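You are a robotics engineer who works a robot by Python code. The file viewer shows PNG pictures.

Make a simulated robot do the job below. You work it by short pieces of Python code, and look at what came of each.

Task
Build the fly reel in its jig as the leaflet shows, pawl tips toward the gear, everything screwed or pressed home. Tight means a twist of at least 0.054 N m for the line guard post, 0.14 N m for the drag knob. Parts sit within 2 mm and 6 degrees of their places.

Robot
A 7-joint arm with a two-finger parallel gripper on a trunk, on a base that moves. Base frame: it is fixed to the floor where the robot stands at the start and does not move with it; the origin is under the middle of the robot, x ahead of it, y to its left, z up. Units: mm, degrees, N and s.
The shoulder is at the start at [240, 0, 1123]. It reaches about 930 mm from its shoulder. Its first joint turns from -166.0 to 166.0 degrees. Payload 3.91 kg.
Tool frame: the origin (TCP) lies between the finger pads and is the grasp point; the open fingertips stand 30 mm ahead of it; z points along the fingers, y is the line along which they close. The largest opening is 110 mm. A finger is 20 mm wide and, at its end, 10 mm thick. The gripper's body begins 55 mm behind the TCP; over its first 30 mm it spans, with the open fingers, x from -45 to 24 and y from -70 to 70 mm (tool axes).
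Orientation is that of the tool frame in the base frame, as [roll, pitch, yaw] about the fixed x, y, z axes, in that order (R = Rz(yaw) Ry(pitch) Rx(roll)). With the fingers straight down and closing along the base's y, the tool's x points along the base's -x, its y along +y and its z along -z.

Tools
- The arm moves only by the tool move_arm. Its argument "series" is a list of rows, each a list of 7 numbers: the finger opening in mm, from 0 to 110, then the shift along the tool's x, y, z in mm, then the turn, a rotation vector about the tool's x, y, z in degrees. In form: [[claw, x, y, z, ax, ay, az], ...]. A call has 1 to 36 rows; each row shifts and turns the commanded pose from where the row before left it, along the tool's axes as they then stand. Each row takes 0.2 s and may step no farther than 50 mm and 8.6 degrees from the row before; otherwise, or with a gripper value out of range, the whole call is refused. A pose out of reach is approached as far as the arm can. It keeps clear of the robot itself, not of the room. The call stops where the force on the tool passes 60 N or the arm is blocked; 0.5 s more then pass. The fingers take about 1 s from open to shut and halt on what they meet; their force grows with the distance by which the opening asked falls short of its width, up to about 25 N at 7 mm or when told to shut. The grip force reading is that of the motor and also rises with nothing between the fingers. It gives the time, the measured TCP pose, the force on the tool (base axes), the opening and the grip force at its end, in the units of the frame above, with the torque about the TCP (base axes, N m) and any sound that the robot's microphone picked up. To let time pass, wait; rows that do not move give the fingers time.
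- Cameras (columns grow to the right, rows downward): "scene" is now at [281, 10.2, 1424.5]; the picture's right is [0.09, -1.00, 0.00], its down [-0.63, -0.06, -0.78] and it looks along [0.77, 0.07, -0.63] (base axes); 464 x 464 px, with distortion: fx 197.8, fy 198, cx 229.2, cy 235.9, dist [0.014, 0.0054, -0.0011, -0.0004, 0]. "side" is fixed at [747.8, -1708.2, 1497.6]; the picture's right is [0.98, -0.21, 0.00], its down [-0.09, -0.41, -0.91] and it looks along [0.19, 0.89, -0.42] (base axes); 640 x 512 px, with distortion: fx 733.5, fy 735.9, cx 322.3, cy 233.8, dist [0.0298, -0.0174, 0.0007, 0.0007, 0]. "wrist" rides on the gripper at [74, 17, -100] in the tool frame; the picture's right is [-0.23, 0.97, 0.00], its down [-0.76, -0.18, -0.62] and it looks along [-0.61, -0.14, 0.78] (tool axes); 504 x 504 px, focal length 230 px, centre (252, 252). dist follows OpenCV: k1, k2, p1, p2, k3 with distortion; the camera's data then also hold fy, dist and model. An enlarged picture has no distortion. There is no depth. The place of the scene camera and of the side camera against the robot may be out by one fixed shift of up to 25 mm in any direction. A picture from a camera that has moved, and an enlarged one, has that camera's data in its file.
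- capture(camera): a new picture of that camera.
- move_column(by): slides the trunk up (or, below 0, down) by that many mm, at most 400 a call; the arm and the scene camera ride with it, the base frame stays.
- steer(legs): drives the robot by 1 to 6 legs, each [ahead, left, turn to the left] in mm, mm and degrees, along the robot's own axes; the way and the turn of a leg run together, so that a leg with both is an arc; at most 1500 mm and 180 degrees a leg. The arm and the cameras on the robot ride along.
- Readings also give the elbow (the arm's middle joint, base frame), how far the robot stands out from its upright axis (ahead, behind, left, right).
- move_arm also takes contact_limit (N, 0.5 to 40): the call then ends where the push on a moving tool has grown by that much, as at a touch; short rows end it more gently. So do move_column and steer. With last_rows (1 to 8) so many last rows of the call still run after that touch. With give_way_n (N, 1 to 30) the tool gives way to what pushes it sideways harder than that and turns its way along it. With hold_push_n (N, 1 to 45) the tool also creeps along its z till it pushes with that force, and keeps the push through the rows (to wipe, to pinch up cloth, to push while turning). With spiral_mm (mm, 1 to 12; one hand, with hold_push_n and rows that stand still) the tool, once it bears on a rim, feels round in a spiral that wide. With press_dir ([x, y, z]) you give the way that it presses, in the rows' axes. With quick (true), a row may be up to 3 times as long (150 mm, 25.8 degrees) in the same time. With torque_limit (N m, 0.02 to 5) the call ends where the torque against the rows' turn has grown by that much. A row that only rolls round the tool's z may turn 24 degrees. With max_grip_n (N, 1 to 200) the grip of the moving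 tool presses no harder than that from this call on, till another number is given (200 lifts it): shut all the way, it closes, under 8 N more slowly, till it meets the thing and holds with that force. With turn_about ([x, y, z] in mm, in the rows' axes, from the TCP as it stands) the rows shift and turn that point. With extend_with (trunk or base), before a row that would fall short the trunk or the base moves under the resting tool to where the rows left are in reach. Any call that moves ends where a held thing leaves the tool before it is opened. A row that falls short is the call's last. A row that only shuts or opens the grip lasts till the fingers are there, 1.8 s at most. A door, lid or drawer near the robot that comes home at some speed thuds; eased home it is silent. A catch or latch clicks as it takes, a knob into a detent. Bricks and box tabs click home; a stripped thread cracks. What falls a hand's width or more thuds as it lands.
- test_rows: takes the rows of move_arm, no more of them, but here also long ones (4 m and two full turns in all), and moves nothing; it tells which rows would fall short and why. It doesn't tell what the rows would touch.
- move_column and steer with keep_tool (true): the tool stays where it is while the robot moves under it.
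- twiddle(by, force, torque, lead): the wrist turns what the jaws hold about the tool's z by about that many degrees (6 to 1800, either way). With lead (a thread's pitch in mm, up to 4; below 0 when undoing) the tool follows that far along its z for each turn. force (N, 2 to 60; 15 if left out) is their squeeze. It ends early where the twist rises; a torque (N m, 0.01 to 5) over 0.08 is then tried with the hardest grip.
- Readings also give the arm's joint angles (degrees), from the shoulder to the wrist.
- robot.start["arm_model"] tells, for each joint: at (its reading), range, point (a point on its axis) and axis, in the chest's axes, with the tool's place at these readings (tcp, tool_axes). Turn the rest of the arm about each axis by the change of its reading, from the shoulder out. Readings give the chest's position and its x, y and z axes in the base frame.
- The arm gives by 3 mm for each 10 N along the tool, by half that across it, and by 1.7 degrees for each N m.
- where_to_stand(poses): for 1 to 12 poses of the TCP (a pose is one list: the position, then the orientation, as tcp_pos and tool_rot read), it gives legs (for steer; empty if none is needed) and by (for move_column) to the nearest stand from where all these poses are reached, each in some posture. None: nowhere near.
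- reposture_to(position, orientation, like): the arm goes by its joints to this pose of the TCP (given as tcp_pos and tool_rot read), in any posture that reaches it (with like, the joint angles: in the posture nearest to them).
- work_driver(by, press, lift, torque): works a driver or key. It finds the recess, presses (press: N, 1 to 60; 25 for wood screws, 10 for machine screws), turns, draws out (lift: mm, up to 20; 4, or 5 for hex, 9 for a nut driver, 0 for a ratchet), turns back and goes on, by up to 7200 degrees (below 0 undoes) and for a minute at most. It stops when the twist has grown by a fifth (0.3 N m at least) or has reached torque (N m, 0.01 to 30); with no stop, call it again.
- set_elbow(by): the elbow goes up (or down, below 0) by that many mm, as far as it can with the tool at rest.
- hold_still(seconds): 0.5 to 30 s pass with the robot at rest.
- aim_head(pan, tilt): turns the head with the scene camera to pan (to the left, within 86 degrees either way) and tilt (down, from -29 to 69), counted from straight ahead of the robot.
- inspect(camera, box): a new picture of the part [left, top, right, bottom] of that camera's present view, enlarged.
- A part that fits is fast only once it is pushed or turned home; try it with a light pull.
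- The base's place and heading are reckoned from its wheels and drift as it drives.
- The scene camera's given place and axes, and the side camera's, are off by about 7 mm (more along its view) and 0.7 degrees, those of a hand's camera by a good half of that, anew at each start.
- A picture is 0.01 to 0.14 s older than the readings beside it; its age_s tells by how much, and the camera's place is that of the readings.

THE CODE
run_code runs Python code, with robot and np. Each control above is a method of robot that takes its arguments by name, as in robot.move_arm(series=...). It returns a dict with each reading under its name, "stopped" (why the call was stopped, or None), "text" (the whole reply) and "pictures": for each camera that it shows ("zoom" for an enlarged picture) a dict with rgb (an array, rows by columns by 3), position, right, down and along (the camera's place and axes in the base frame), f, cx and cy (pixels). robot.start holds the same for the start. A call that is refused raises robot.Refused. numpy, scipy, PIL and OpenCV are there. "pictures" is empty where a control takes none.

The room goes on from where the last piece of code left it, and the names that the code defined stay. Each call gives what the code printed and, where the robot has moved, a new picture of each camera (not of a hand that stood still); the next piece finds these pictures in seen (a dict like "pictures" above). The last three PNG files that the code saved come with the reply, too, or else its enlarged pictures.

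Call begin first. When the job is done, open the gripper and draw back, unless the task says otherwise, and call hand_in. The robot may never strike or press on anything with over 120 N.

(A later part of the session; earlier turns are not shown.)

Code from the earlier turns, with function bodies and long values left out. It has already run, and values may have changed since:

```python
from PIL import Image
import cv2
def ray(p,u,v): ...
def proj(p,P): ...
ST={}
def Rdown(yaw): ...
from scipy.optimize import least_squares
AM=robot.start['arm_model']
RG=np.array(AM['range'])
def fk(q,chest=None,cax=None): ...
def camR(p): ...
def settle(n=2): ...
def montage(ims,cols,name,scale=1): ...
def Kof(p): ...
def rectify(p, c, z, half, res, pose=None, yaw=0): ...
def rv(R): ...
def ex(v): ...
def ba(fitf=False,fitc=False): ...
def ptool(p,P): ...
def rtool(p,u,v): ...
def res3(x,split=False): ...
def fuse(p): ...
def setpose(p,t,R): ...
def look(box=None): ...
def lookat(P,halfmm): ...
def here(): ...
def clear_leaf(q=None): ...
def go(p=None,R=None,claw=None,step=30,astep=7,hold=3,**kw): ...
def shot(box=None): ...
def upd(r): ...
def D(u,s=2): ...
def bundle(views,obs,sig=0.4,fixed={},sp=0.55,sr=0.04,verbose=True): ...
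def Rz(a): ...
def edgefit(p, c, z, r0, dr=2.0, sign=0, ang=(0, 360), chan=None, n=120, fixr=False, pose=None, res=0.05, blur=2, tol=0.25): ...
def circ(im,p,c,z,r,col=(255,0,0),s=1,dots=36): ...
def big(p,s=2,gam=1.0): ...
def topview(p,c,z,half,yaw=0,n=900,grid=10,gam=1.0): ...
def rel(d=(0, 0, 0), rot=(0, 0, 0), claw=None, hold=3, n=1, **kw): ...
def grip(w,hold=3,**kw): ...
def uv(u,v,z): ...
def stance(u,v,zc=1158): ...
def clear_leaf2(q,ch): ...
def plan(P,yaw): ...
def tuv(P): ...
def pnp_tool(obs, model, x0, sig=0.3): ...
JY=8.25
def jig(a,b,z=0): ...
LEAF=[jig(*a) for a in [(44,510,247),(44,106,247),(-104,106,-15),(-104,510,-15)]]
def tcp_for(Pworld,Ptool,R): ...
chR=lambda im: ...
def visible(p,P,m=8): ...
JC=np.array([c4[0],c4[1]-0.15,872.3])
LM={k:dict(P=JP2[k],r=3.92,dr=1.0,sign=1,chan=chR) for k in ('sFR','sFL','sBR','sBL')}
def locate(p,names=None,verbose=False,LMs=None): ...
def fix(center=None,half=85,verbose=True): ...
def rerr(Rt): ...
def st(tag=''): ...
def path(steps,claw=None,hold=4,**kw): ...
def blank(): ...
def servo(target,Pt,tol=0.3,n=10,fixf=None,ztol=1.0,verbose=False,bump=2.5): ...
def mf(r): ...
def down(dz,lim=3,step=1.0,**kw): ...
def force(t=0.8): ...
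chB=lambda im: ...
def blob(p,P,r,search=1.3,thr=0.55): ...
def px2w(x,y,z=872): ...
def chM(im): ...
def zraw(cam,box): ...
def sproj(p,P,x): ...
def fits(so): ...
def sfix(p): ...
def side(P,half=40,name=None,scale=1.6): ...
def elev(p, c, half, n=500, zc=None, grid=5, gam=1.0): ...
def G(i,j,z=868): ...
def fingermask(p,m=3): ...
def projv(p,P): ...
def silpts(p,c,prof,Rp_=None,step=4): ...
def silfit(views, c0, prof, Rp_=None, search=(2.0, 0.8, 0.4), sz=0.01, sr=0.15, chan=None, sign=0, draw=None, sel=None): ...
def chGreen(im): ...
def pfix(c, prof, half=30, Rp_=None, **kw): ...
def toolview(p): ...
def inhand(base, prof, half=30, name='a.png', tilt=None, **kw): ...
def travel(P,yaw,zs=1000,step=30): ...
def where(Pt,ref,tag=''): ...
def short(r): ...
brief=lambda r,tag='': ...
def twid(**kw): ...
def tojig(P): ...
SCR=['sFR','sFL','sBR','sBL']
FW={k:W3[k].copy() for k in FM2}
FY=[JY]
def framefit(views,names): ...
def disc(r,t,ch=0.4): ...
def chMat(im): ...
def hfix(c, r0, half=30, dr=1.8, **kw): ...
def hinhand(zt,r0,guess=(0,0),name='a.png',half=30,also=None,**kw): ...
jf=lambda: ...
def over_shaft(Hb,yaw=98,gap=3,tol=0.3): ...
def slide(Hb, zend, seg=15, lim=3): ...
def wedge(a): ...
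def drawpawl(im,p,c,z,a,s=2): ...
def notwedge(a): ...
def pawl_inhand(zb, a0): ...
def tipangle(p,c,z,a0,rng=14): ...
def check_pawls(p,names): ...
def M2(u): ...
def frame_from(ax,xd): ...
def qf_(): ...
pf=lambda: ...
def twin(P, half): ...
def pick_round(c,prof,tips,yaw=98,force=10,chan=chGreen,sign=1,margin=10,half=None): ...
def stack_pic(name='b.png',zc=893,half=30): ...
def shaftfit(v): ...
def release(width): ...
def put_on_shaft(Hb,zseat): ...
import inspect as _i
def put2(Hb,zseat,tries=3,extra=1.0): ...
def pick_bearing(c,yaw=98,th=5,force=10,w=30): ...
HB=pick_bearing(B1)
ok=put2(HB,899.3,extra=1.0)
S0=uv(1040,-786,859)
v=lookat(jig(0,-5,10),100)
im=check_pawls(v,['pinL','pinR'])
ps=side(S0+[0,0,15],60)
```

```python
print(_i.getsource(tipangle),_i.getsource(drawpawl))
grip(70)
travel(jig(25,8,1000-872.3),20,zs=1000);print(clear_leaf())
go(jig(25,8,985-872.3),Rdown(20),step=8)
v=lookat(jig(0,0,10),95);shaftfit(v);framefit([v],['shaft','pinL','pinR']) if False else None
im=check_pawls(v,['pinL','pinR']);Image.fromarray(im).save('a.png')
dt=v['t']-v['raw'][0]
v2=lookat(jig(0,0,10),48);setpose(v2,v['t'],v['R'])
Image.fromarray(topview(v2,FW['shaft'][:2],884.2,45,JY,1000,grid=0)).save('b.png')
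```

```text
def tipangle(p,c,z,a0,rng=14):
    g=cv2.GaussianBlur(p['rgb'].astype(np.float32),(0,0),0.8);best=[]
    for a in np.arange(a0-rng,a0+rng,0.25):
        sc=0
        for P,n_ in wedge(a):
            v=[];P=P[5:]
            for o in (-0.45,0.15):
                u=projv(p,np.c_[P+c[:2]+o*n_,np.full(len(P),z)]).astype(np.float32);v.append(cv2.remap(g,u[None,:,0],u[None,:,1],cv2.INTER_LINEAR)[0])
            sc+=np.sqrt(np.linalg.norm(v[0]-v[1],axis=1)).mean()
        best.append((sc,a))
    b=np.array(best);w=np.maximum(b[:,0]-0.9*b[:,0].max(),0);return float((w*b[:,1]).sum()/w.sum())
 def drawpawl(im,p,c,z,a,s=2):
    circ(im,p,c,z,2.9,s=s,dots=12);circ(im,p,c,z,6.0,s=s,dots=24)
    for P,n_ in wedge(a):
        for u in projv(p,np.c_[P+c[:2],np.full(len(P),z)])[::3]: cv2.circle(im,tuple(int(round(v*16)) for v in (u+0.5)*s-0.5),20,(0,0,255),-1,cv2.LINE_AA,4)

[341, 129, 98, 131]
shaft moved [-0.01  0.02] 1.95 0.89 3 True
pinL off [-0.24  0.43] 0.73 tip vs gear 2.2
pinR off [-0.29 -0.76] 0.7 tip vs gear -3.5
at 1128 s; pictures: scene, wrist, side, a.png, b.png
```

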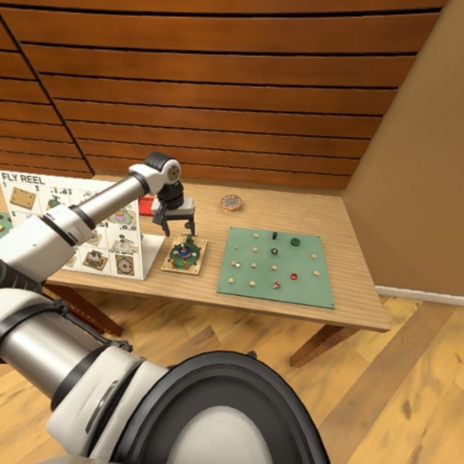

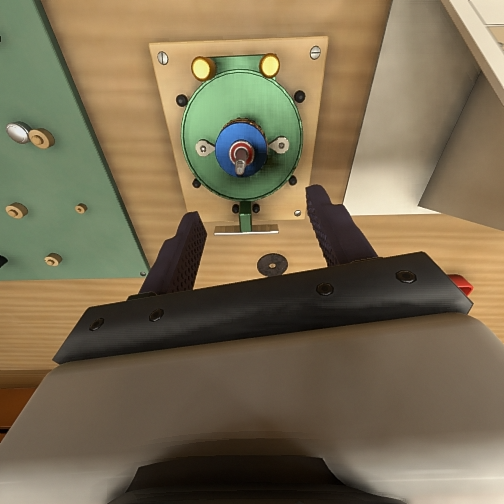

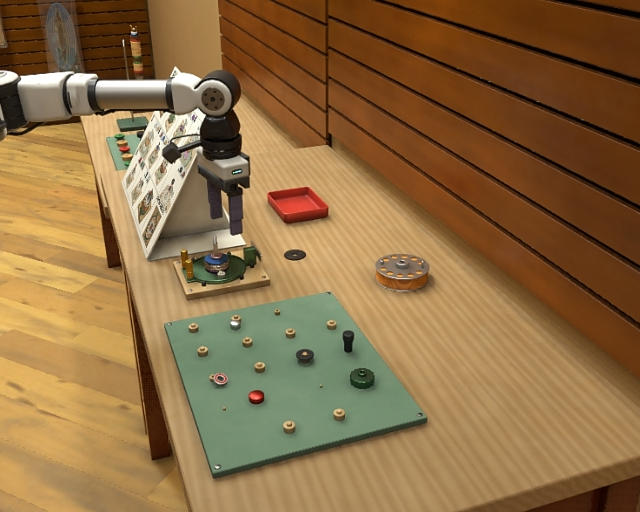

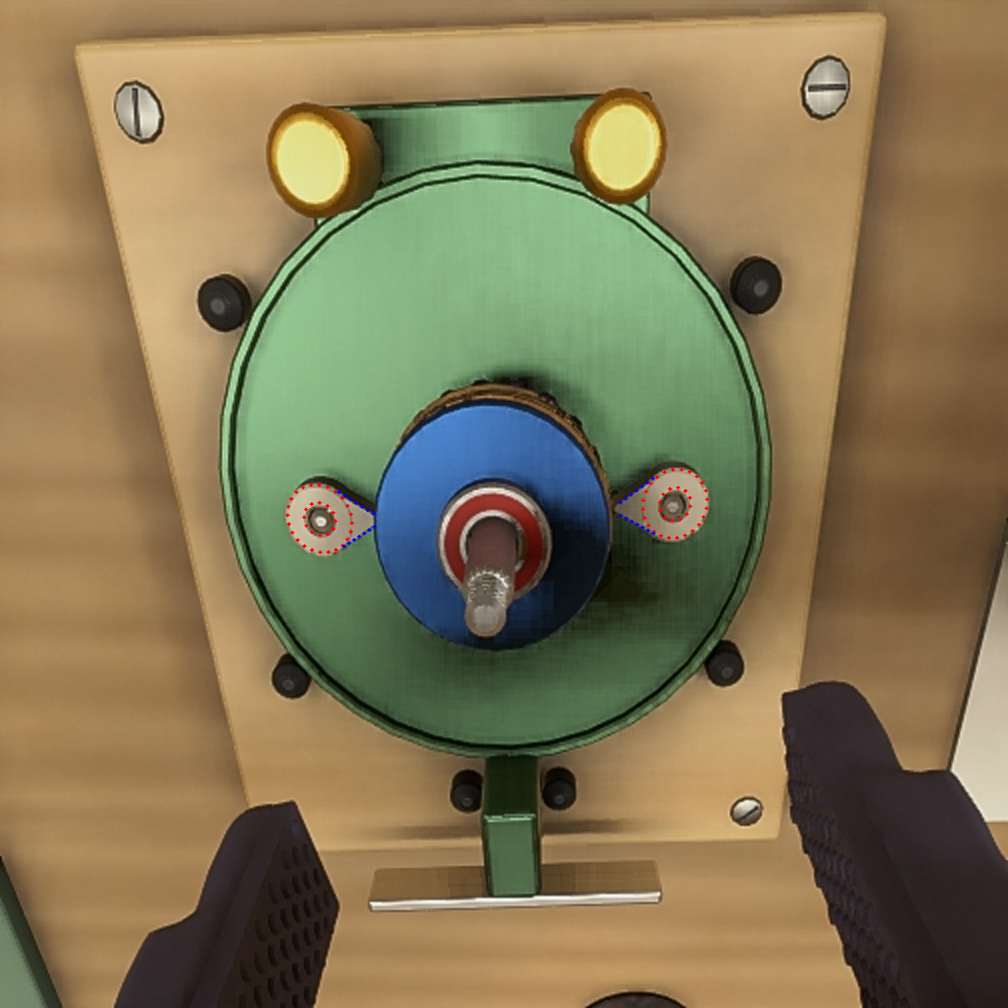

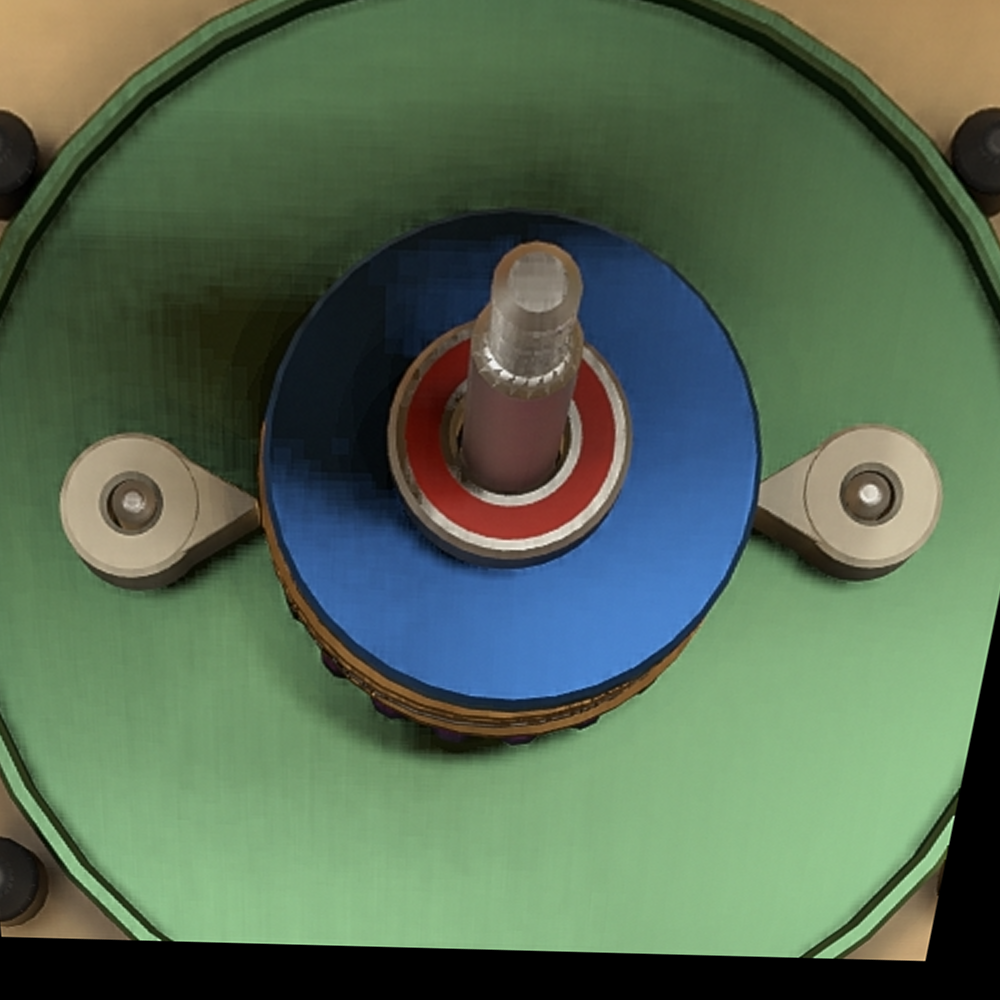

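```python
ims=[]
for k in ('pinL','pinR'):
    c=FW[k].copy();c[2]=884.2
    w=lookat(c,20);setpose(w,v['t'],v['R'])
    x,qf=edgefit(w,c,884.2,6.0,0.9,sign=-1,chan=chR);c[:2]=x[:2];print(k,x,qf)
    d=FW['shaft']-FW[k];a0=np.degrees(np.arctan2(d[1],d[0]))
    print(round(tipangle(w,c,884.0,a0)-a0,2))
    im=topview(w,c[:2]+4*d[:2]/33,884.1,12,a0,720,grid=0)
    m=im.shape[0]//2
    for a,col in ((0,(255,0,0)),(6,(0,0,255)),(-6,(0,0,255))):
        for t in np.arange(6.5,14,0.5): cv2.circle(im,(int(round(m+30*t*np.sin(np.radians(a)))),int(round(m+120-30*t*np.cos(np.radians(a))))),1,col,-1)
    cv2.circle(im,(m,m+120),180,(255,0,0),1)
    ims.append(im)
Image.fromarray(np.hstack(ims)).save('a.png')
```

```text
pinL [ 806.599 -509.823    6.494] 0.825
0.46
pinR [ 817.115 -575.841    6.118] 0.7583333333333333
-0.6
at 1128 s; pictures: a.png
```

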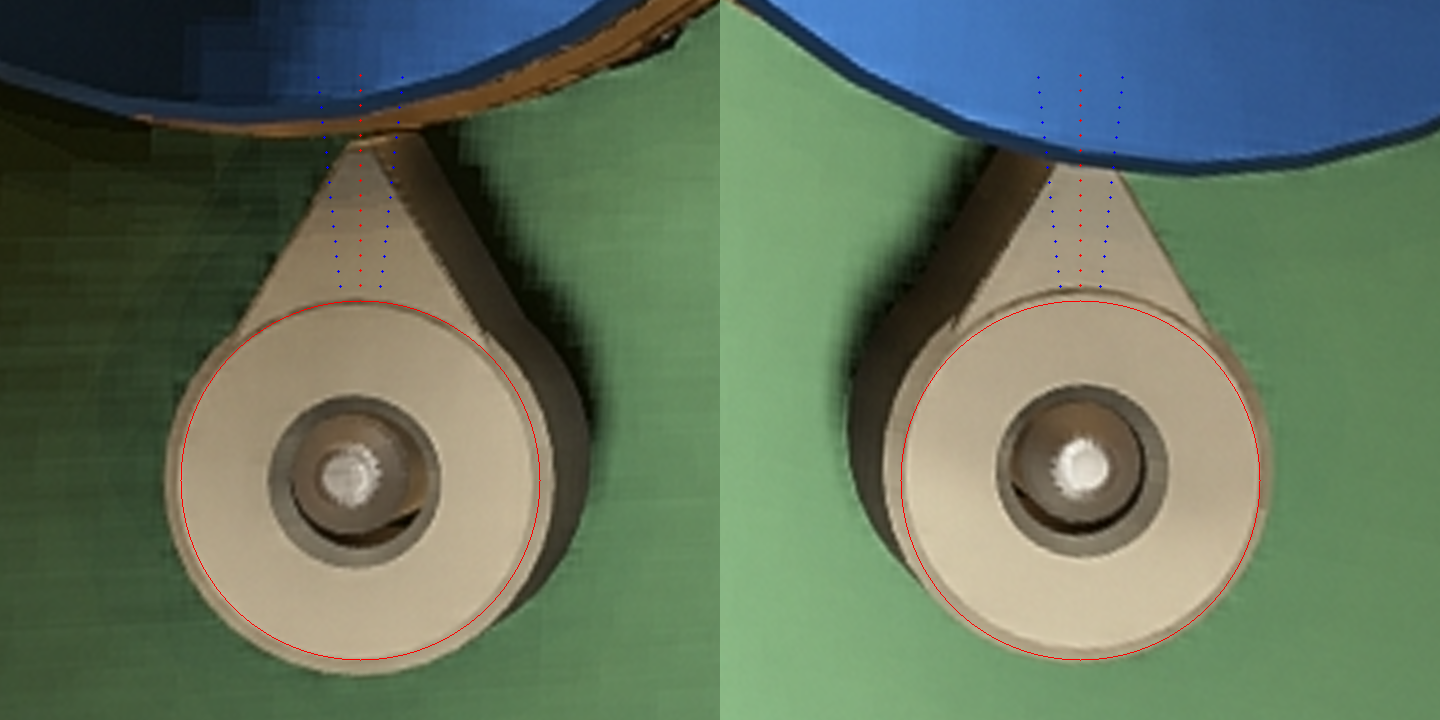

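```python
print(LEAF,{k:LM[k]['P'] for k in LM})
S0=S0+[-8,10,0]
hd=np.array([np.cos(np.radians(8.7)),np.sin(np.radians(8.7)),0])
q0=np.array(ST['r']['joint angles']);LEAF0=[np.array(a,float) for a in LEAF]
for s_ in (0,50,80):
    print('step',s_)
    LEAF=[a-s_*hd for a in LEAF0]
    for nm,P,yaw in (('spool',np.r_[S0[:2],915],156),('shaft',np.r_[JC[:2],945],98),('pinL',jig(0,36,70),98),('b2',uv(655,-972,902),98),('cw',uv(709,-841,902),98),('cap',uv(692,-1027,902),98)):
        print('  ',nm,plan(P-s_*hd,yaw))
LEAF=LEAF0
print(tuv(np.array([196.5,-848.3,0])))
```

```text
[array([ 781.432,  -31.256, 1119.5  ]), array([ 839.403, -431.075, 1119.5  ]), array([ 692.934, -452.312,  857.5  ]), array([634.963, -52.493, 857.5  ])] {'sFR': array([ 761.018, -605.178,  873.862]), 'sFL': array([ 745.152, -496.513,  873.954]), 'sBR': array([ 889.359, -586.468,  874.073]), 'sBL': array([ 873.547, -477.738,  874.007])}
step 0
   spool (array([ 11.,  81., 123.,   2., 124.,  64.,  19.]), np.float64(6.7), [257, 235, 342, 440])
   shaft (array([-53.,  74., 120.,  91., 127.,  77.,  53.]), np.float64(0.0), [312, 118, 106, 192])
   pinL (array([-55.,  74., 120.,  87., 127.,  76.,  59.]), np.float64(0.0), [323, 87, 70, 157])
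   b2 (array([-19.,  57., 122., 110., 138.,  88.,   4.]), np.float64(0.0), [163, 163, 424, 513])
   cw (array([-36.,  62., 122., 103., 136.,  82.,  26.]), np.float64(0.0), [204, 188, 293, 378])
   cap (array([ -8.,  60., 120., 100., 137.,  84.,   2.]), np.float64(0.0), [175, 175, 479, 565])
step 50
   spool (array([ -3.,  78., 119.,  31., 129.,  68.,   5.]), np.float64(0.0), [169, 165, 349, 445])
   shaft (array([-60.,  73., 121., 100., 126.,  78.,  52.]), np.float64(0.0), [305, 118, 106, 192])
   pinL (array([-62.,  73., 121.,  96., 127.,  78.,  58.]), np.float64(0.0), [317, 87, 70, 157])
   b2 (array([-22.,  53., 124., 119., 140.,  92.,  -2.]), np.float64(0.0), [134, 134, 424, 513])
   cw (array([-42.,  60., 125., 112., 137.,  85.,  23.]), np.float64(0.0), [180, 169, 293, 378])
   cap (array([-10.,  56., 121., 109., 139.,  88.,  -4.]), np.float64(0.0), [154, 154, 479, 565])
step 80
   spool (array([-10.,  75., 118.,  43., 131.,  71.,  -0.]), np.float64(0.0), [133, 132, 349, 445])
   shaft (array([-65.,  72., 121., 105., 126.,  78.,  51.]), np.float64(0.0), [302, 118, 106, 192])
   pinL (array([-67.,  72., 121., 101., 127.,  78.,  58.]), np.float64(0.0), [315, 87, 70, 157])
   b2 (array([-23.,  49., 126., 124., 141.,  95.,  -5.]), np.float64(0.0), [123, 123, 424, 513])
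   cw (array([-46.,  58., 126., 118., 137.,  87.,  21.]), np.float64(0.0), [166, 158, 293, 378])
   cap (array([-10.,  54., 122., 114., 140.,  91.,  -8.]), np.float64(0.0), [149, 149, 479, 565])
[  71.984 -867.781    0.   ]
at 1128 s; pictures: none, as the robot has not moved
```

```python
print({k:(v if k!='joints' else '...') for k,v in AM.items()})
q0=np.array([j['at'] for j in AM['joints']],float) if 'joints' in AM else np.array(AM['at'],float)
print(q0,fk(np.array(ST['r']['joint angles']))[0],ST['p'])
for s_ in (0,50,80):
    print('step',s_)
    LEAF=[a-s_*hd for a in LEAF0]
    for nm,P,yaw in (('spool',np.r_[S0[:2],915],156),('shaft',np.r_[JC[:2],945],98),('pinL',jig(0,36,70),98),('b2',uv(655,-972,902),98),('cw',uv(709,-841,902),98),('cap',uv(692,-1027,902),98)):
        print('  ',nm,plan(P-s_*hd,yaw))
LEAF=LEAF0
print(RG)
import re
names=set()
for k,f in list(globals().items()):
    if callable(f) and hasattr(f,'__code__'): names|={n for n in f.__code__.co_names if n in globals() and not callable(globals()[n])}
print(sorted(names))
```

```text
{'at': [-107.52, 98.11, 50.67, 125.89, 57.81, 115.16, 151.38], 'range': [[-164.0, 164.0], [-66.0, 124.0], [-147.0, 147.0], [2.0, 147.0], [-164.0, 164.0], [-115.0, 115.0], [-172.0, 172.0]], 'point': [[100.0, 0.0, 100.0], [100.0, 0.0, 0.0], [67.8, 102.0, 15.2], [19.7, 345.1, 72.9], [118.4, 325.1, 138.9], [312.8, 218.9, 243.1], [312.9, 218.9, 173.1]], 'axis': [[0.0, 0.0, -1.0], [0.9536, 0.3011, 0.0], [-0.2981, 0.9441, 0.141], [0.5715, 0.2949, -0.7658], [0.7942, -0.4338, 0.4256], [0.4794, 0.8776, 0.0], [0.0004, -0.0002, -1.0]], 'slides': [False, False, False, False, False, False, False], 'tcp': [312.9, 218.9, 38.1], 'tool_axes': [[-1.0, 0.0004, -0.0004], [0.0004, 1.0, -0.0002], [0.0004, -0.0002, -1.0]]}
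[-107.52   98.11   50.67  125.89   57.81  115.16  151.38] [ 835.314 -531.734  984.962] [ 834.897 -532.322  984.842]
step 0
   spool (array([-12.,  87.,  91.,  11.,  90.,  86.,  34.]), np.float64(4.3), [288, 257, 345, 442])
   shaft (array([-82.,  90.,  91., 111.,  90.,  89.,  62.]), np.float64(0.0), [345, 118, 106, 192])
   pinL (array([-84.,  90.,  91., 108.,  91.,  89.,  67.]), np.float64(0.0), [355, 87, 70, 157])
   b2 (array([-49.,  75.,  92., 131., 103.,  99.,  10.]), np.float64(0.0), [168, 168, 424, 513])
   cw (array([-65.,  80.,  92., 124., 100.,  94.,  33.]), np.float64(0.0), [230, 197, 293, 378])
   cap (array([-37.,  77.,  90., 121., 101.,  96.,   8.]), np.float64(0.0), [174, 174, 479, 565])
step 50
   spool (array([-33.,  87.,  91.,  51.,  92.,  87.,  14.]), np.float64(0.0), [171, 165, 349, 445])
   shaft (array([-90.,  90.,  91., 120.,  91.,  89.,  60.]), np.float64(0.0), [342, 118, 106, 192])
   pinL (array([-92.,  90.,  91., 116.,  91.,  89.,  66.]), np.float64(0.0), [353, 87, 70, 157])
   b2 (array([-51.,  71.,  93., 139., 104., 102.,   4.]), np.float64(0.0), [129, 129, 424, 513])
   cw (array([-71.,  78.,  94., 133., 101.,  96.,  29.]), np.float64(0.0), [207, 180, 293, 378])
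   cap (array([-39.,  74.,  91., 129., 103.,  99.,   2.]), np.float64(0.0), [143, 143, 479, 565])
step 80
   spool (array([-39.,  87.,  91.,  63.,  93.,  88.,   9.]), np.float64(0.0), [137, 133, 349, 445])
   shaft (array([-94.,  90.,  91., 125.,  91.,  89.,  60.]), np.float64(0.0), [341, 118, 106, 192])
   pinL (array([-96.,  90.,  91., 121.,  91.,  89.,  66.]), np.float64(0.0), [352, 87, 70, 157])
   b2 (array([-52.,  69.,  94., 144., 106., 105.,  -0.]), np.float64(0.0), [108, 108, 424, 513])
   cw (array([-74.,  77.,  94., 138., 102.,  97.,  27.]), np.float64(0.0), [194, 169, 293, 378])
   cap (array([-39.,  72.,  91., 134., 104., 102.,  -2.]), np.float64(0.0), [131, 131, 479, 565])
[[-164.  164.]
 [ -66.  124.]
 [-147.  147.]
 [   2.  147.]
 [-164.  164.]
 [-115.  115.]
 [-172.  172.]]
['AM', 'Bp', 'Bq', 'CAL', 'Cq', 'FING', 'FLIP', 'FM2', 'FO', 'FW', 'FY', 'Image', 'JA', 'JC', 'JP', 'JY', 'LEAF', 'LM', 'M', 'N', 'P0', 'PAWL', 'RB', 'RG', 'RM', 'RN', 'Rp', 'Rq', 'SC0', 'SCR', 'SR0', 'ST', 'SX', 'T', 'TH', 'TIP', 'TM', 'TN', 'U', 'V', 'Z', 'ZM', 'cRs', 'cps', 'cv2', 'ndi', 'np', 'oi', 'oj', 'ou', 'q0', 'r_', 'robot', 'sd', 'tRs', 'tps', 'x']
at 1128 s; pictures: none, as the robot has not moved
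```

```python
def drift(tag=''):
    p=lookat(jig(0,0,2),110);t0,R=p['raw'];out=[]
    for k in SCR:
        L=LM[k];P=L['P']
        if not visible(p,P,14): continue
        x,qf=edgefit(p,P,P[2],L['r'],3.5,sign=L['sign'],chan=L['chan'],n=48,fixr=True)
        x,qf=edgefit(p,x,P[2],L['r'],0.7,sign=L['sign'],chan=L['chan'],n=48)
        print(tag,k,(x[:2]-P[:2]).round(2),round(x[2]-L['r'],2),round(qf,2))
        if qf>0.8: out.append((P,x))
    return out
travel(jig(0,-25,1010-872.3),98,zs=1010);D0=drift('before')
travel(jig(-45,-70,1030-872.3),98,zs=1030)
r=upd(robot.steer(legs=[[45,0,0]]));print(r['text']);here()
travel(jig(0,-25,1010-872.3),98,zs=1010);D1=drift('after')
```

```text
before sFR [0.37 0.88] -0.04 1.0
before sFL [-2.9   0.91] 0.32 0.38
before sBR [0.63 0.87] -0.06 1.0
before sBL [0.63 1.14] -0.01 0.98
time_s: 1135.5
tcp_pos: [821.3, -611.8, 1029.9]
tool_rot: [-179.9, 0.1, -81.9]
contact_force: [0.0, 0.5, -0.4]
torque: [-0.04, 0.02, 0.0]
gripper_width: 69.9
finger_force: 0.0
joint angles: [-82.9, 99.5, 82.9, 123.4, 78.2, 90.6, 49.5]
elbow: [497.7, -449.0, 1221.3]
trunk travel left (down, up): [-674.0, 8.0]
robot x, y, heading: [237.3, -840.4, 8.8]
stands out: [668.0, 340.0, 420.0, 340.0]
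chest position: [376.1, -819.7, 1158.7]
chest axes: [[0.9883, 0.1523, 0.0006], [-0.1523, 0.9883, 0.0], [-0.0005, -0.0001, 1.0]]
head pan, tilt: [7.9, 48.0]
after sFR [-1.03 -0.12] -0.04 1.0
after sFL [2.03 3.2 ] 0.38 0.54
after sBR [-0.65 -0.18] -0.05 1.0
after sBL [-0.62  0.15] 0.01 0.96
at 1137 s; pictures: scene, wrist, side, 1728_zoom.png, 1737_zoom.png
```

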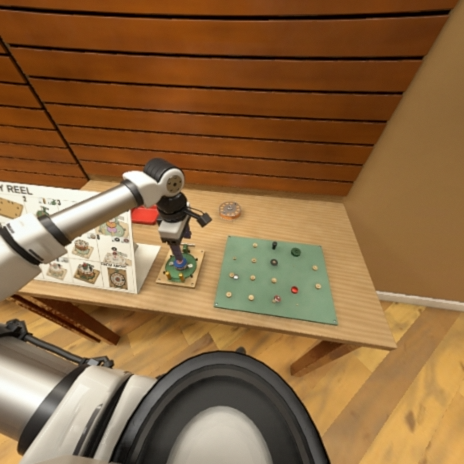

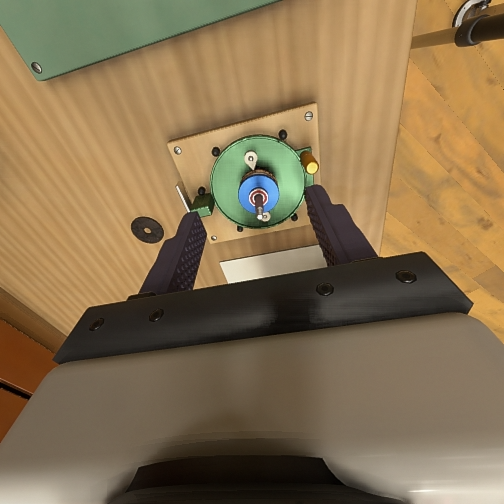

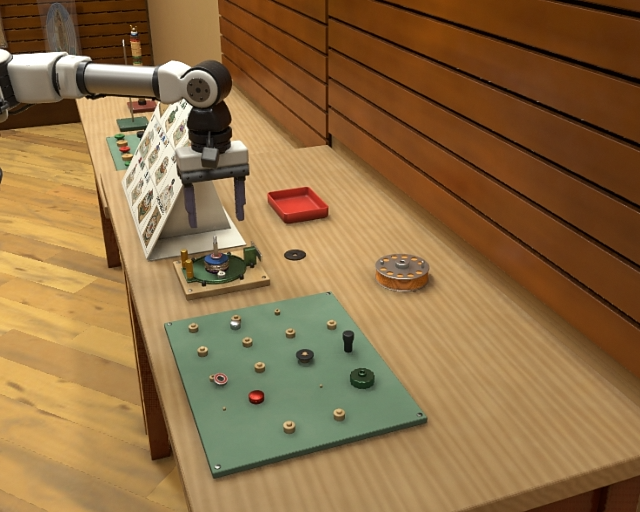

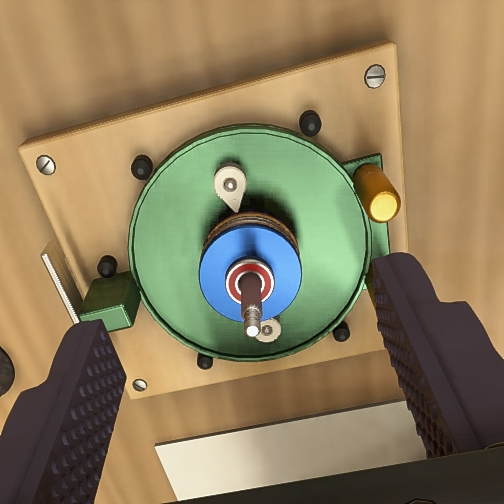

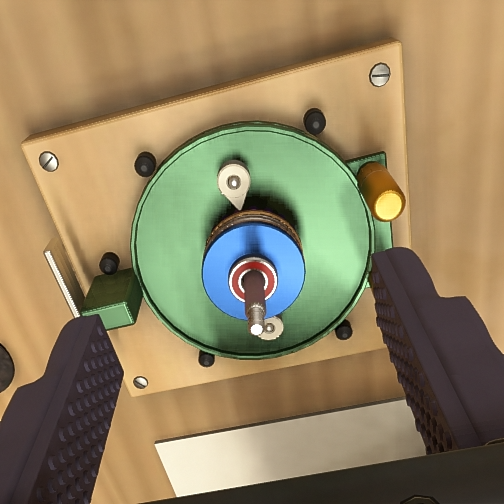

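```python
cs=[]
for i in range(8):
    path([(0,0,-2 if i%2==0 else 1)],hold=3);p=jf();cs.append(p['t']-p['raw'][0])
cs=np.array(cs);print(cs.round(2),cs.mean(0))
OFF=cs.mean(0)*1.1
_upd0=upd;_shot0=shot
def upd(r):
    _upd0(r);ST['p']=ST['p']+OFF;ST['p_']=ST['p'].copy();return r
def shot(box=None):
    p=_shot0(box);p['position']=np.array(p['position'],float)+OFF;return p
path([(0,0,1)])
grip(36)
travel(S0,156,zs=1000);go(np.r_[S0[:2],955],Rdown(156),step=10);print(ST['r']['joint angles'])
p=lookat(np.r_[S0[:2],884],75);Image.fromarray(big(p,2,0.9)).save('a.png')
Image.fromarray(topview(p,S0[:2],884,60,0,960,grid=10)).save('b.png')
```

```text
[[-0.27 -0.03 -0.41]
 [-0.29 -0.03 -0.32]
 [ 0.14 -0.61  0.21]
 [ 0.09 -0.35  0.32]
 [-1.48 -0.23  0.23]
 [-0.33 -0.24 -0.24]
 [ 0.1  -0.14  0.09]
 [-0.28 -0.31 -0.13]] [-0.289 -0.243 -0.032]
[-30.9, 93.0, 96.5, 48.1, 83.4, 87.1, 15.8]
at 1153 s; pictures: scene, wrist, side, a.png, b.png
```

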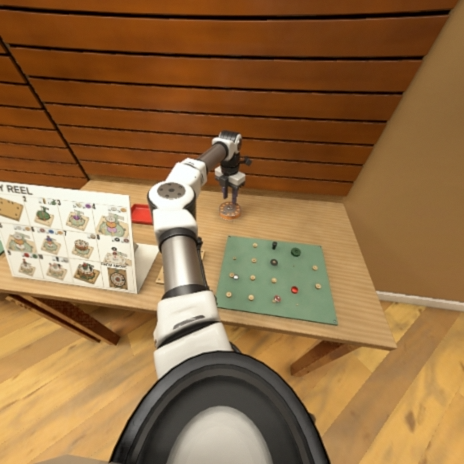

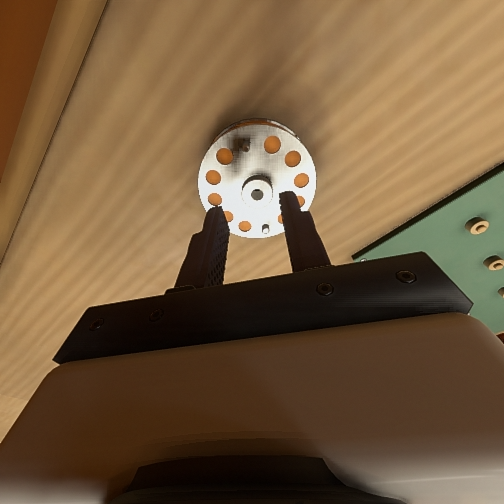

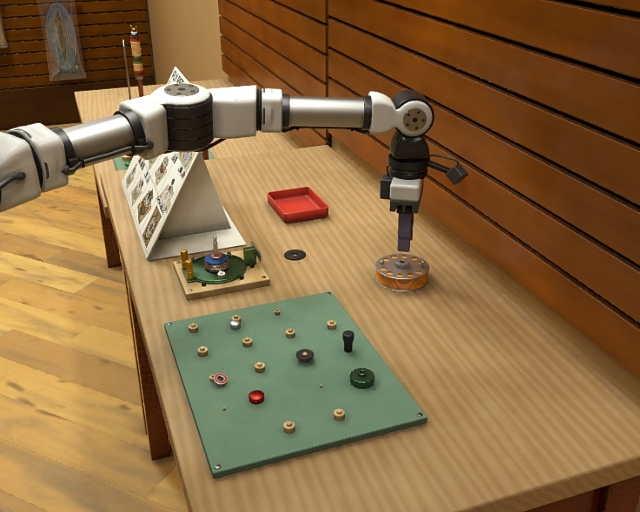

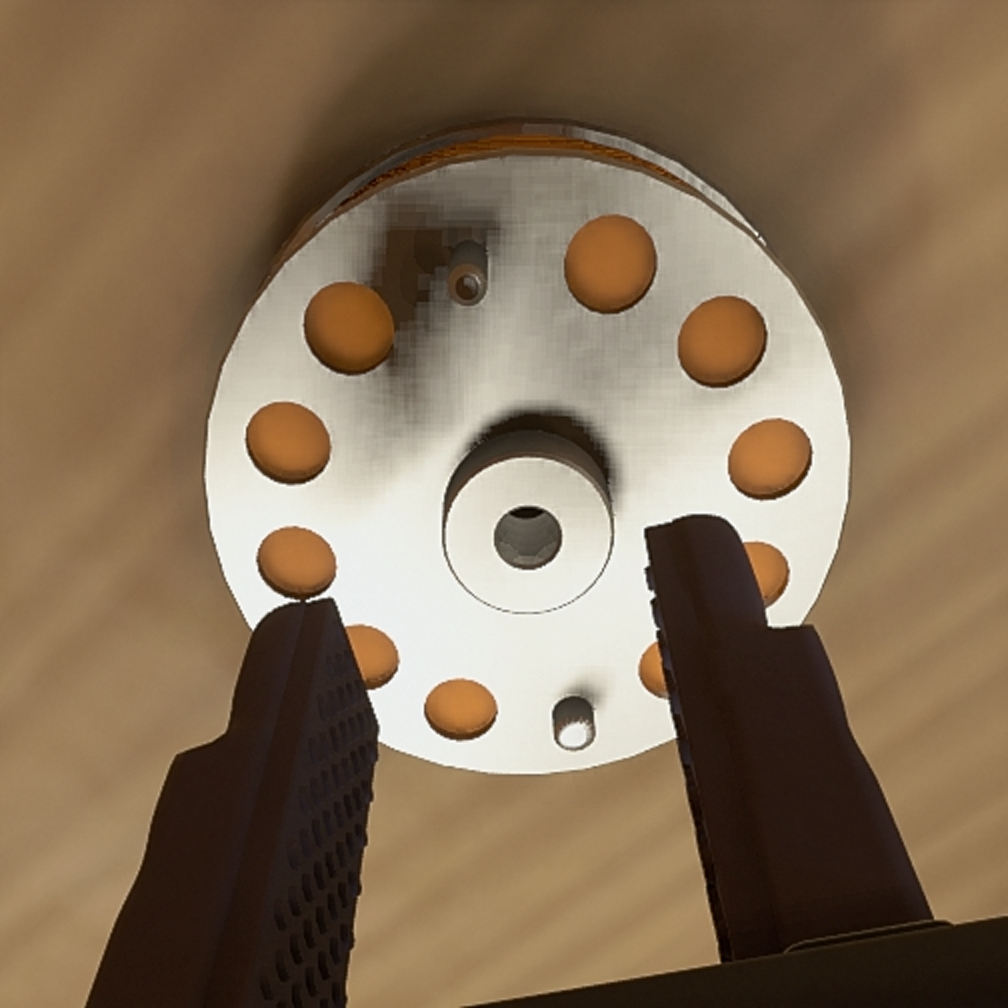

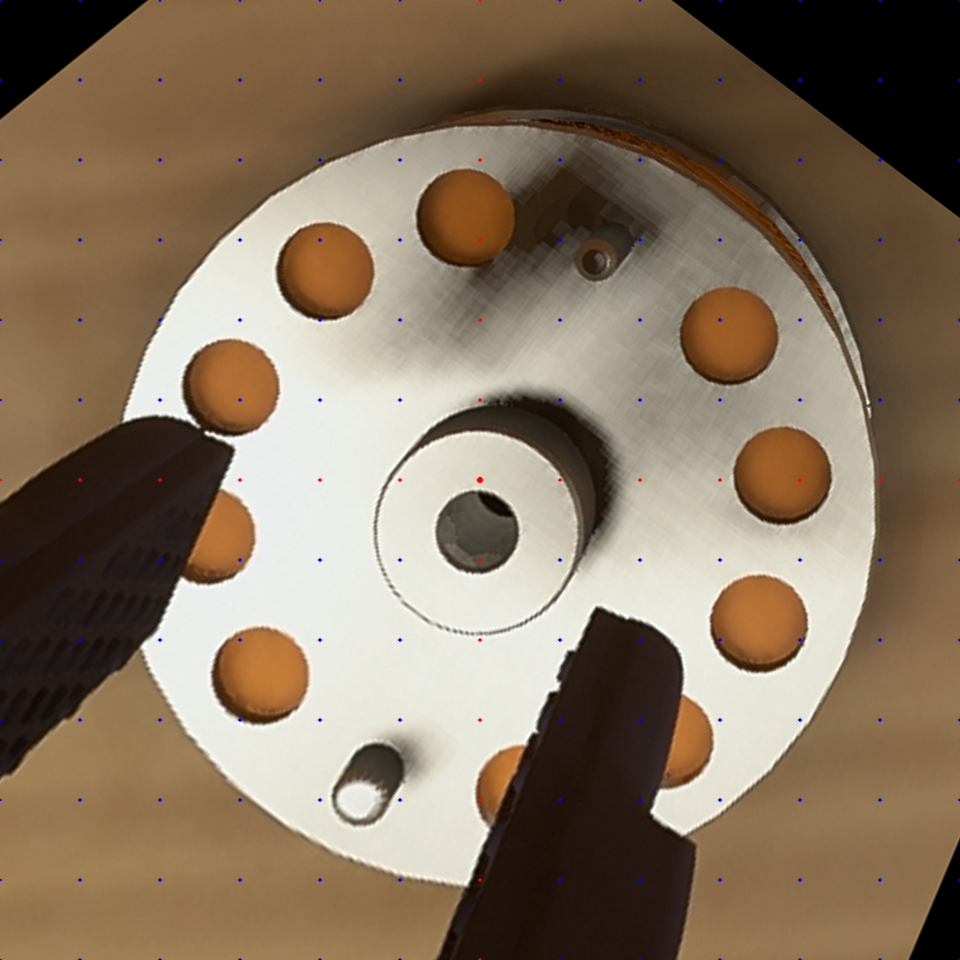

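```python
chOr=lambda im:200*(im[...,2]-im[...,0])/(im[...,2]+im[...,0]+20)
HA=[30,60,90,120,150,210,240,270,300,330]
def spoolfit(p,c,z,ang,dr=1.5,hand=1,name=None,RH=36.0,free=False,minq=0.6):
    x=np.array([c[0],c[1],ang,RH],float);mk=fingermask(p) if 'w' in p else None
    for it in range(2):
        obs=[]
        for a in HA:
            t=np.radians(x[2]+a);h=x[:2]+x[3]*np.array([np.cos(t),np.sin(t)]);u=proj(p,np.r_[h,z])
            if u.min()<8 or u[0]>p['rgb'].shape[1]-8 or u[1]>p['rgb'].shape[0]-8: continue
            if mk is not None and mk[int(u[1]),int(u[0])]: continue
            try: y,qf=edgefit(p,h,z,6.0,dr if it==0 else 0.7,sign=0,n=48)
            except Exception: continue
            if qf>minq and abs(y[2]-6)<0.3: obs.append((a,y))
        f=lambda x:np.r_[np.concatenate([x[:2]+x[3]*np.array([np.cos(np.radians(x[2]+a)),np.sin(np.radians(x[2]+a))])-y[:2] for a,y in obs]),(x[3]-RH)*(0.001 if free else 100)]
        s=least_squares(f,x,loss='soft_l1',f_scale=0.1);x=s.x
    if name:
        im=big(p,2,0.9)
        for a in HA:
            t=np.radians(x[2]+a);circ(im,p,x[:2]+x[3]*np.array([np.cos(t),np.sin(t)]),z,6,s=2,dots=16,col=(0,0,255))
        Image.fromarray(im).save(name)
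    return x,(len(obs),round(float(np.sqrt((s.fun[:-1]**2).mean())),2),round(float(np.mean([y[2] for a,y in obs])),2))
x,info=spoolfit(p,S0[:2]+[-3.1,-1.9],884,-25,free=True,name='a.png');print(x,info)
ps=side(S0+[0,0,15],60)
xs,info=spoolfit(ps,S0[:2]+[0.5,2.5],883,-23,dr=2.5,free=True,minq=0.4,name='b.png');print(xs,info)
o1,d1=ray(p,*proj(p,np.r_[x[:2],884]));o2,d2=ray(ps,*proj(ps,np.r_[xs[:2],883]))
A=sum(np.eye(3)-np.outer(d,d) for d in (d1,d2));b=sum((np.eye(3)-np.outer(d,d))@o for o,d in ((o1,d1),(o2,d2)));SC_=np.linalg.solve(A,b);print(SC_)
Image.fromarray(elev(ps,SC_,50,1000,grid=2)).save('c.png')
```

```text
[1131.338 -619.502  -24.072   36.169] (7, 0.02, 6.11)
[1134.523 -614.632  -24.182   36.247] (10, 0.05, 6.16)
[1132.339 -620.169  886.157]
at 1153 s; pictures: a.png, b.png, c.png
```

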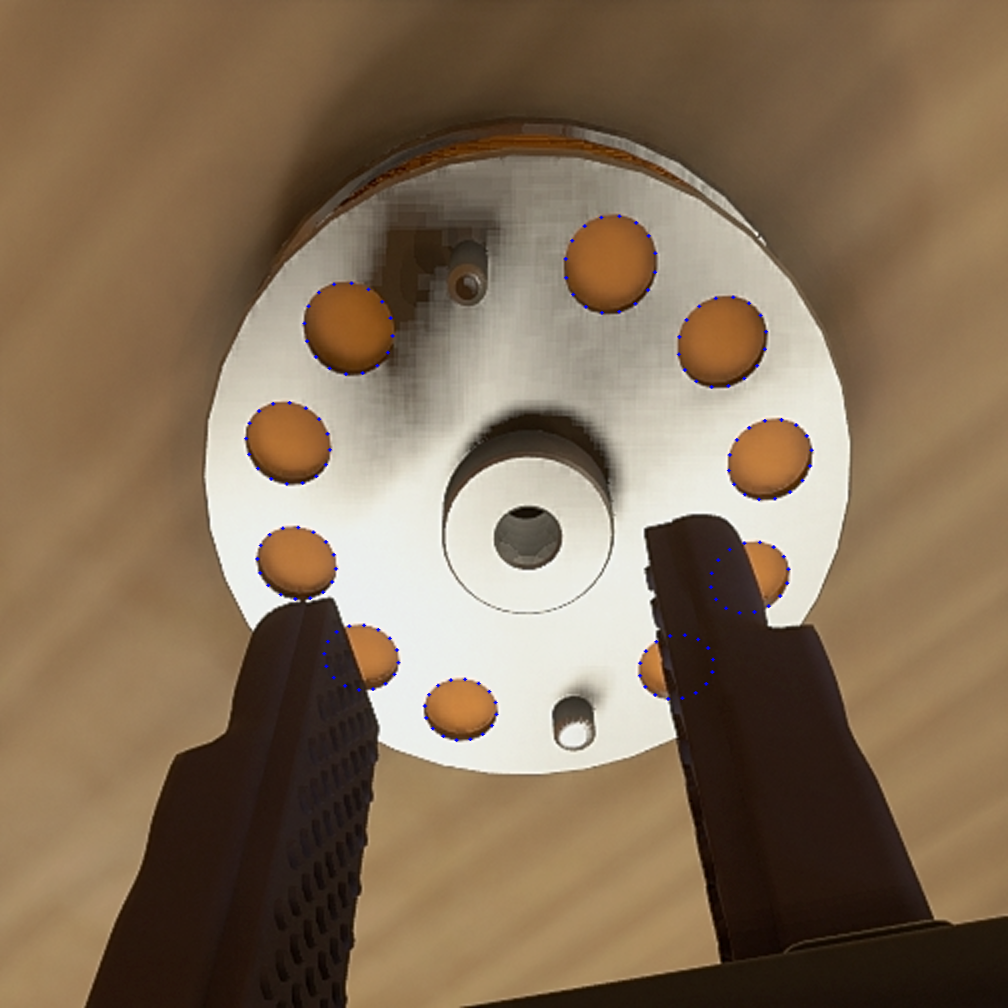

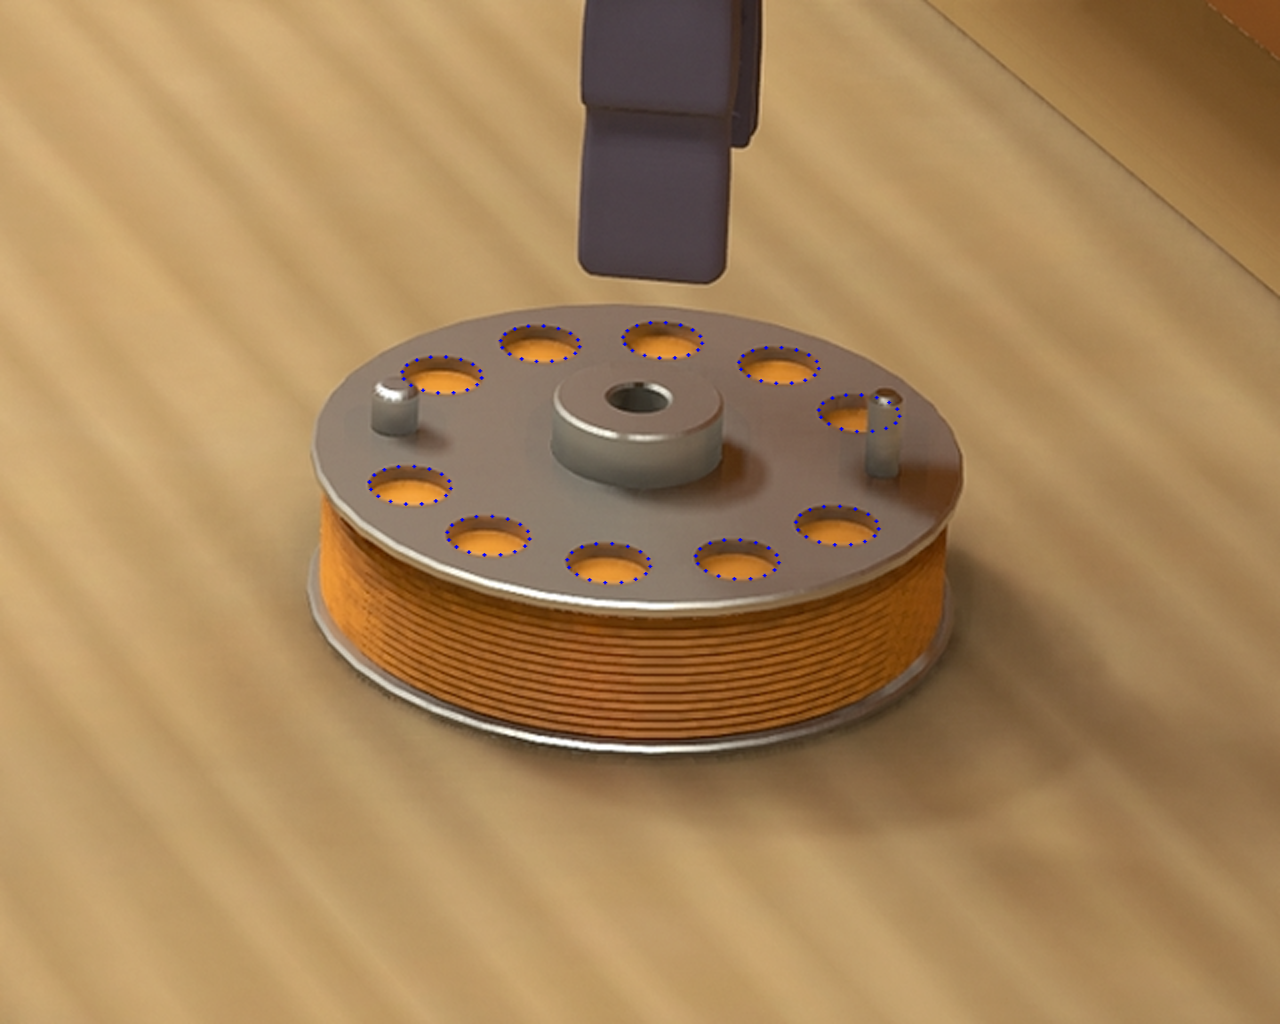

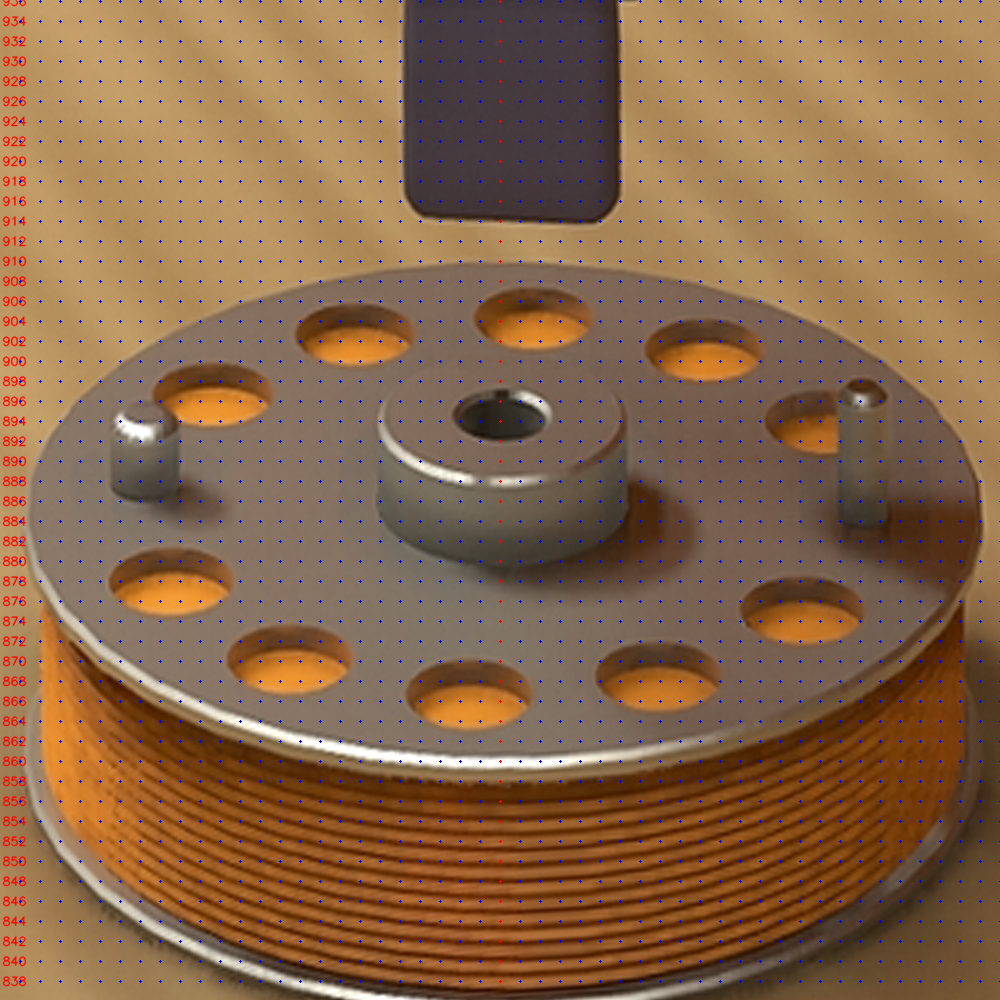

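```python
ZF=885.1
x,info=spoolfit(p,SC_,ZF,-24.1);SP=np.r_[x[:2],ZF];SA=x[2];print(SP,SA,info)
def spfix():
    p=lookat(SP,60);x,info=spoolfit(p,SP,ZF,SA,free=True)
    # scale gives the height
    C=p['position'];k=36.0/x[3];Pt=C+(np.r_[x[:2],ZF]-C)*k
    setpose(p,p['t']+SP-Pt,p['R']);p['res']=(info,round(float(Pt[2]-ZF),2),round(float(x[2]),1))
    ST['p']=p['t'].copy();ST['R']=p['R'].copy();return p
YS=SA+180
go(SP+[0,0,46],Rdown(YS),step=6,contact_limit=2)
p=servo(SP+[0,0,44],[0,0,0],tol=0.8,ztol=2,fixf=spfix,verbose=True)
r=go(SP+[0,0,33.5],Rdown(YS),step=3,contact_limit=2);assert not r['stopped']
p=servo(SP+[0,0,32],[0,0,0],tol=0.4,ztol=0.5,fixf=spfix,verbose=True);print(mf(ST['r']))
Image.fromarray(elev(side(SP),SP+[0,0,5],30,900,grid=2)).save('c.png')
```

```text
[1131.725 -619.771  885.1  ] -24.073113615703704 (7, 0.04, 6.08)
  err [-0.56 -0.2  -3.31] ((6, 0.02, 6.1), -0.16, -24.1)
  err [-0.35 -1.23  0.1 ] ((6, 0.02, 6.1), -0.02, -24.1)
  err [ 0.27  0.25 -0.59] ((6, 0.01, 6.09), -0.47, -24.1)
servo 2 err [ 0.27  0.25 -0.59] rot [179.99  -0.12 -23.97] ((6, 0.01, 6.09), -0.47, -24.1)
  err [ 0.38 -0.5  -1.2 ] ((6, 0.11, 6.01), -0.77, -24.1)
  err [ 0.16  0.37 -0.1 ] ((7, 0.11, 6.01), -0.88, -24.1)
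  err [ 0.22  0.01 -0.66] ((6, 0.02, 6.06), -0.99, -24.1)
  err [-0.19 -0.49  0.67] ((6, 0.11, 6.04), -0.12, -24.1)
  err [ 0.28 -0.04  0.21] ((6, 0.11, 6.04), -0.08, -24.1)
servo 4 err [ 0.28 -0.04  0.21] rot [180.    -0.11 -23.99] ((6, 0.11, 6.04), -0.08, -24.1)
[ 0.21 -0.05  0.18]
at 1163 s; pictures: scene, wrist, side, c.png
```

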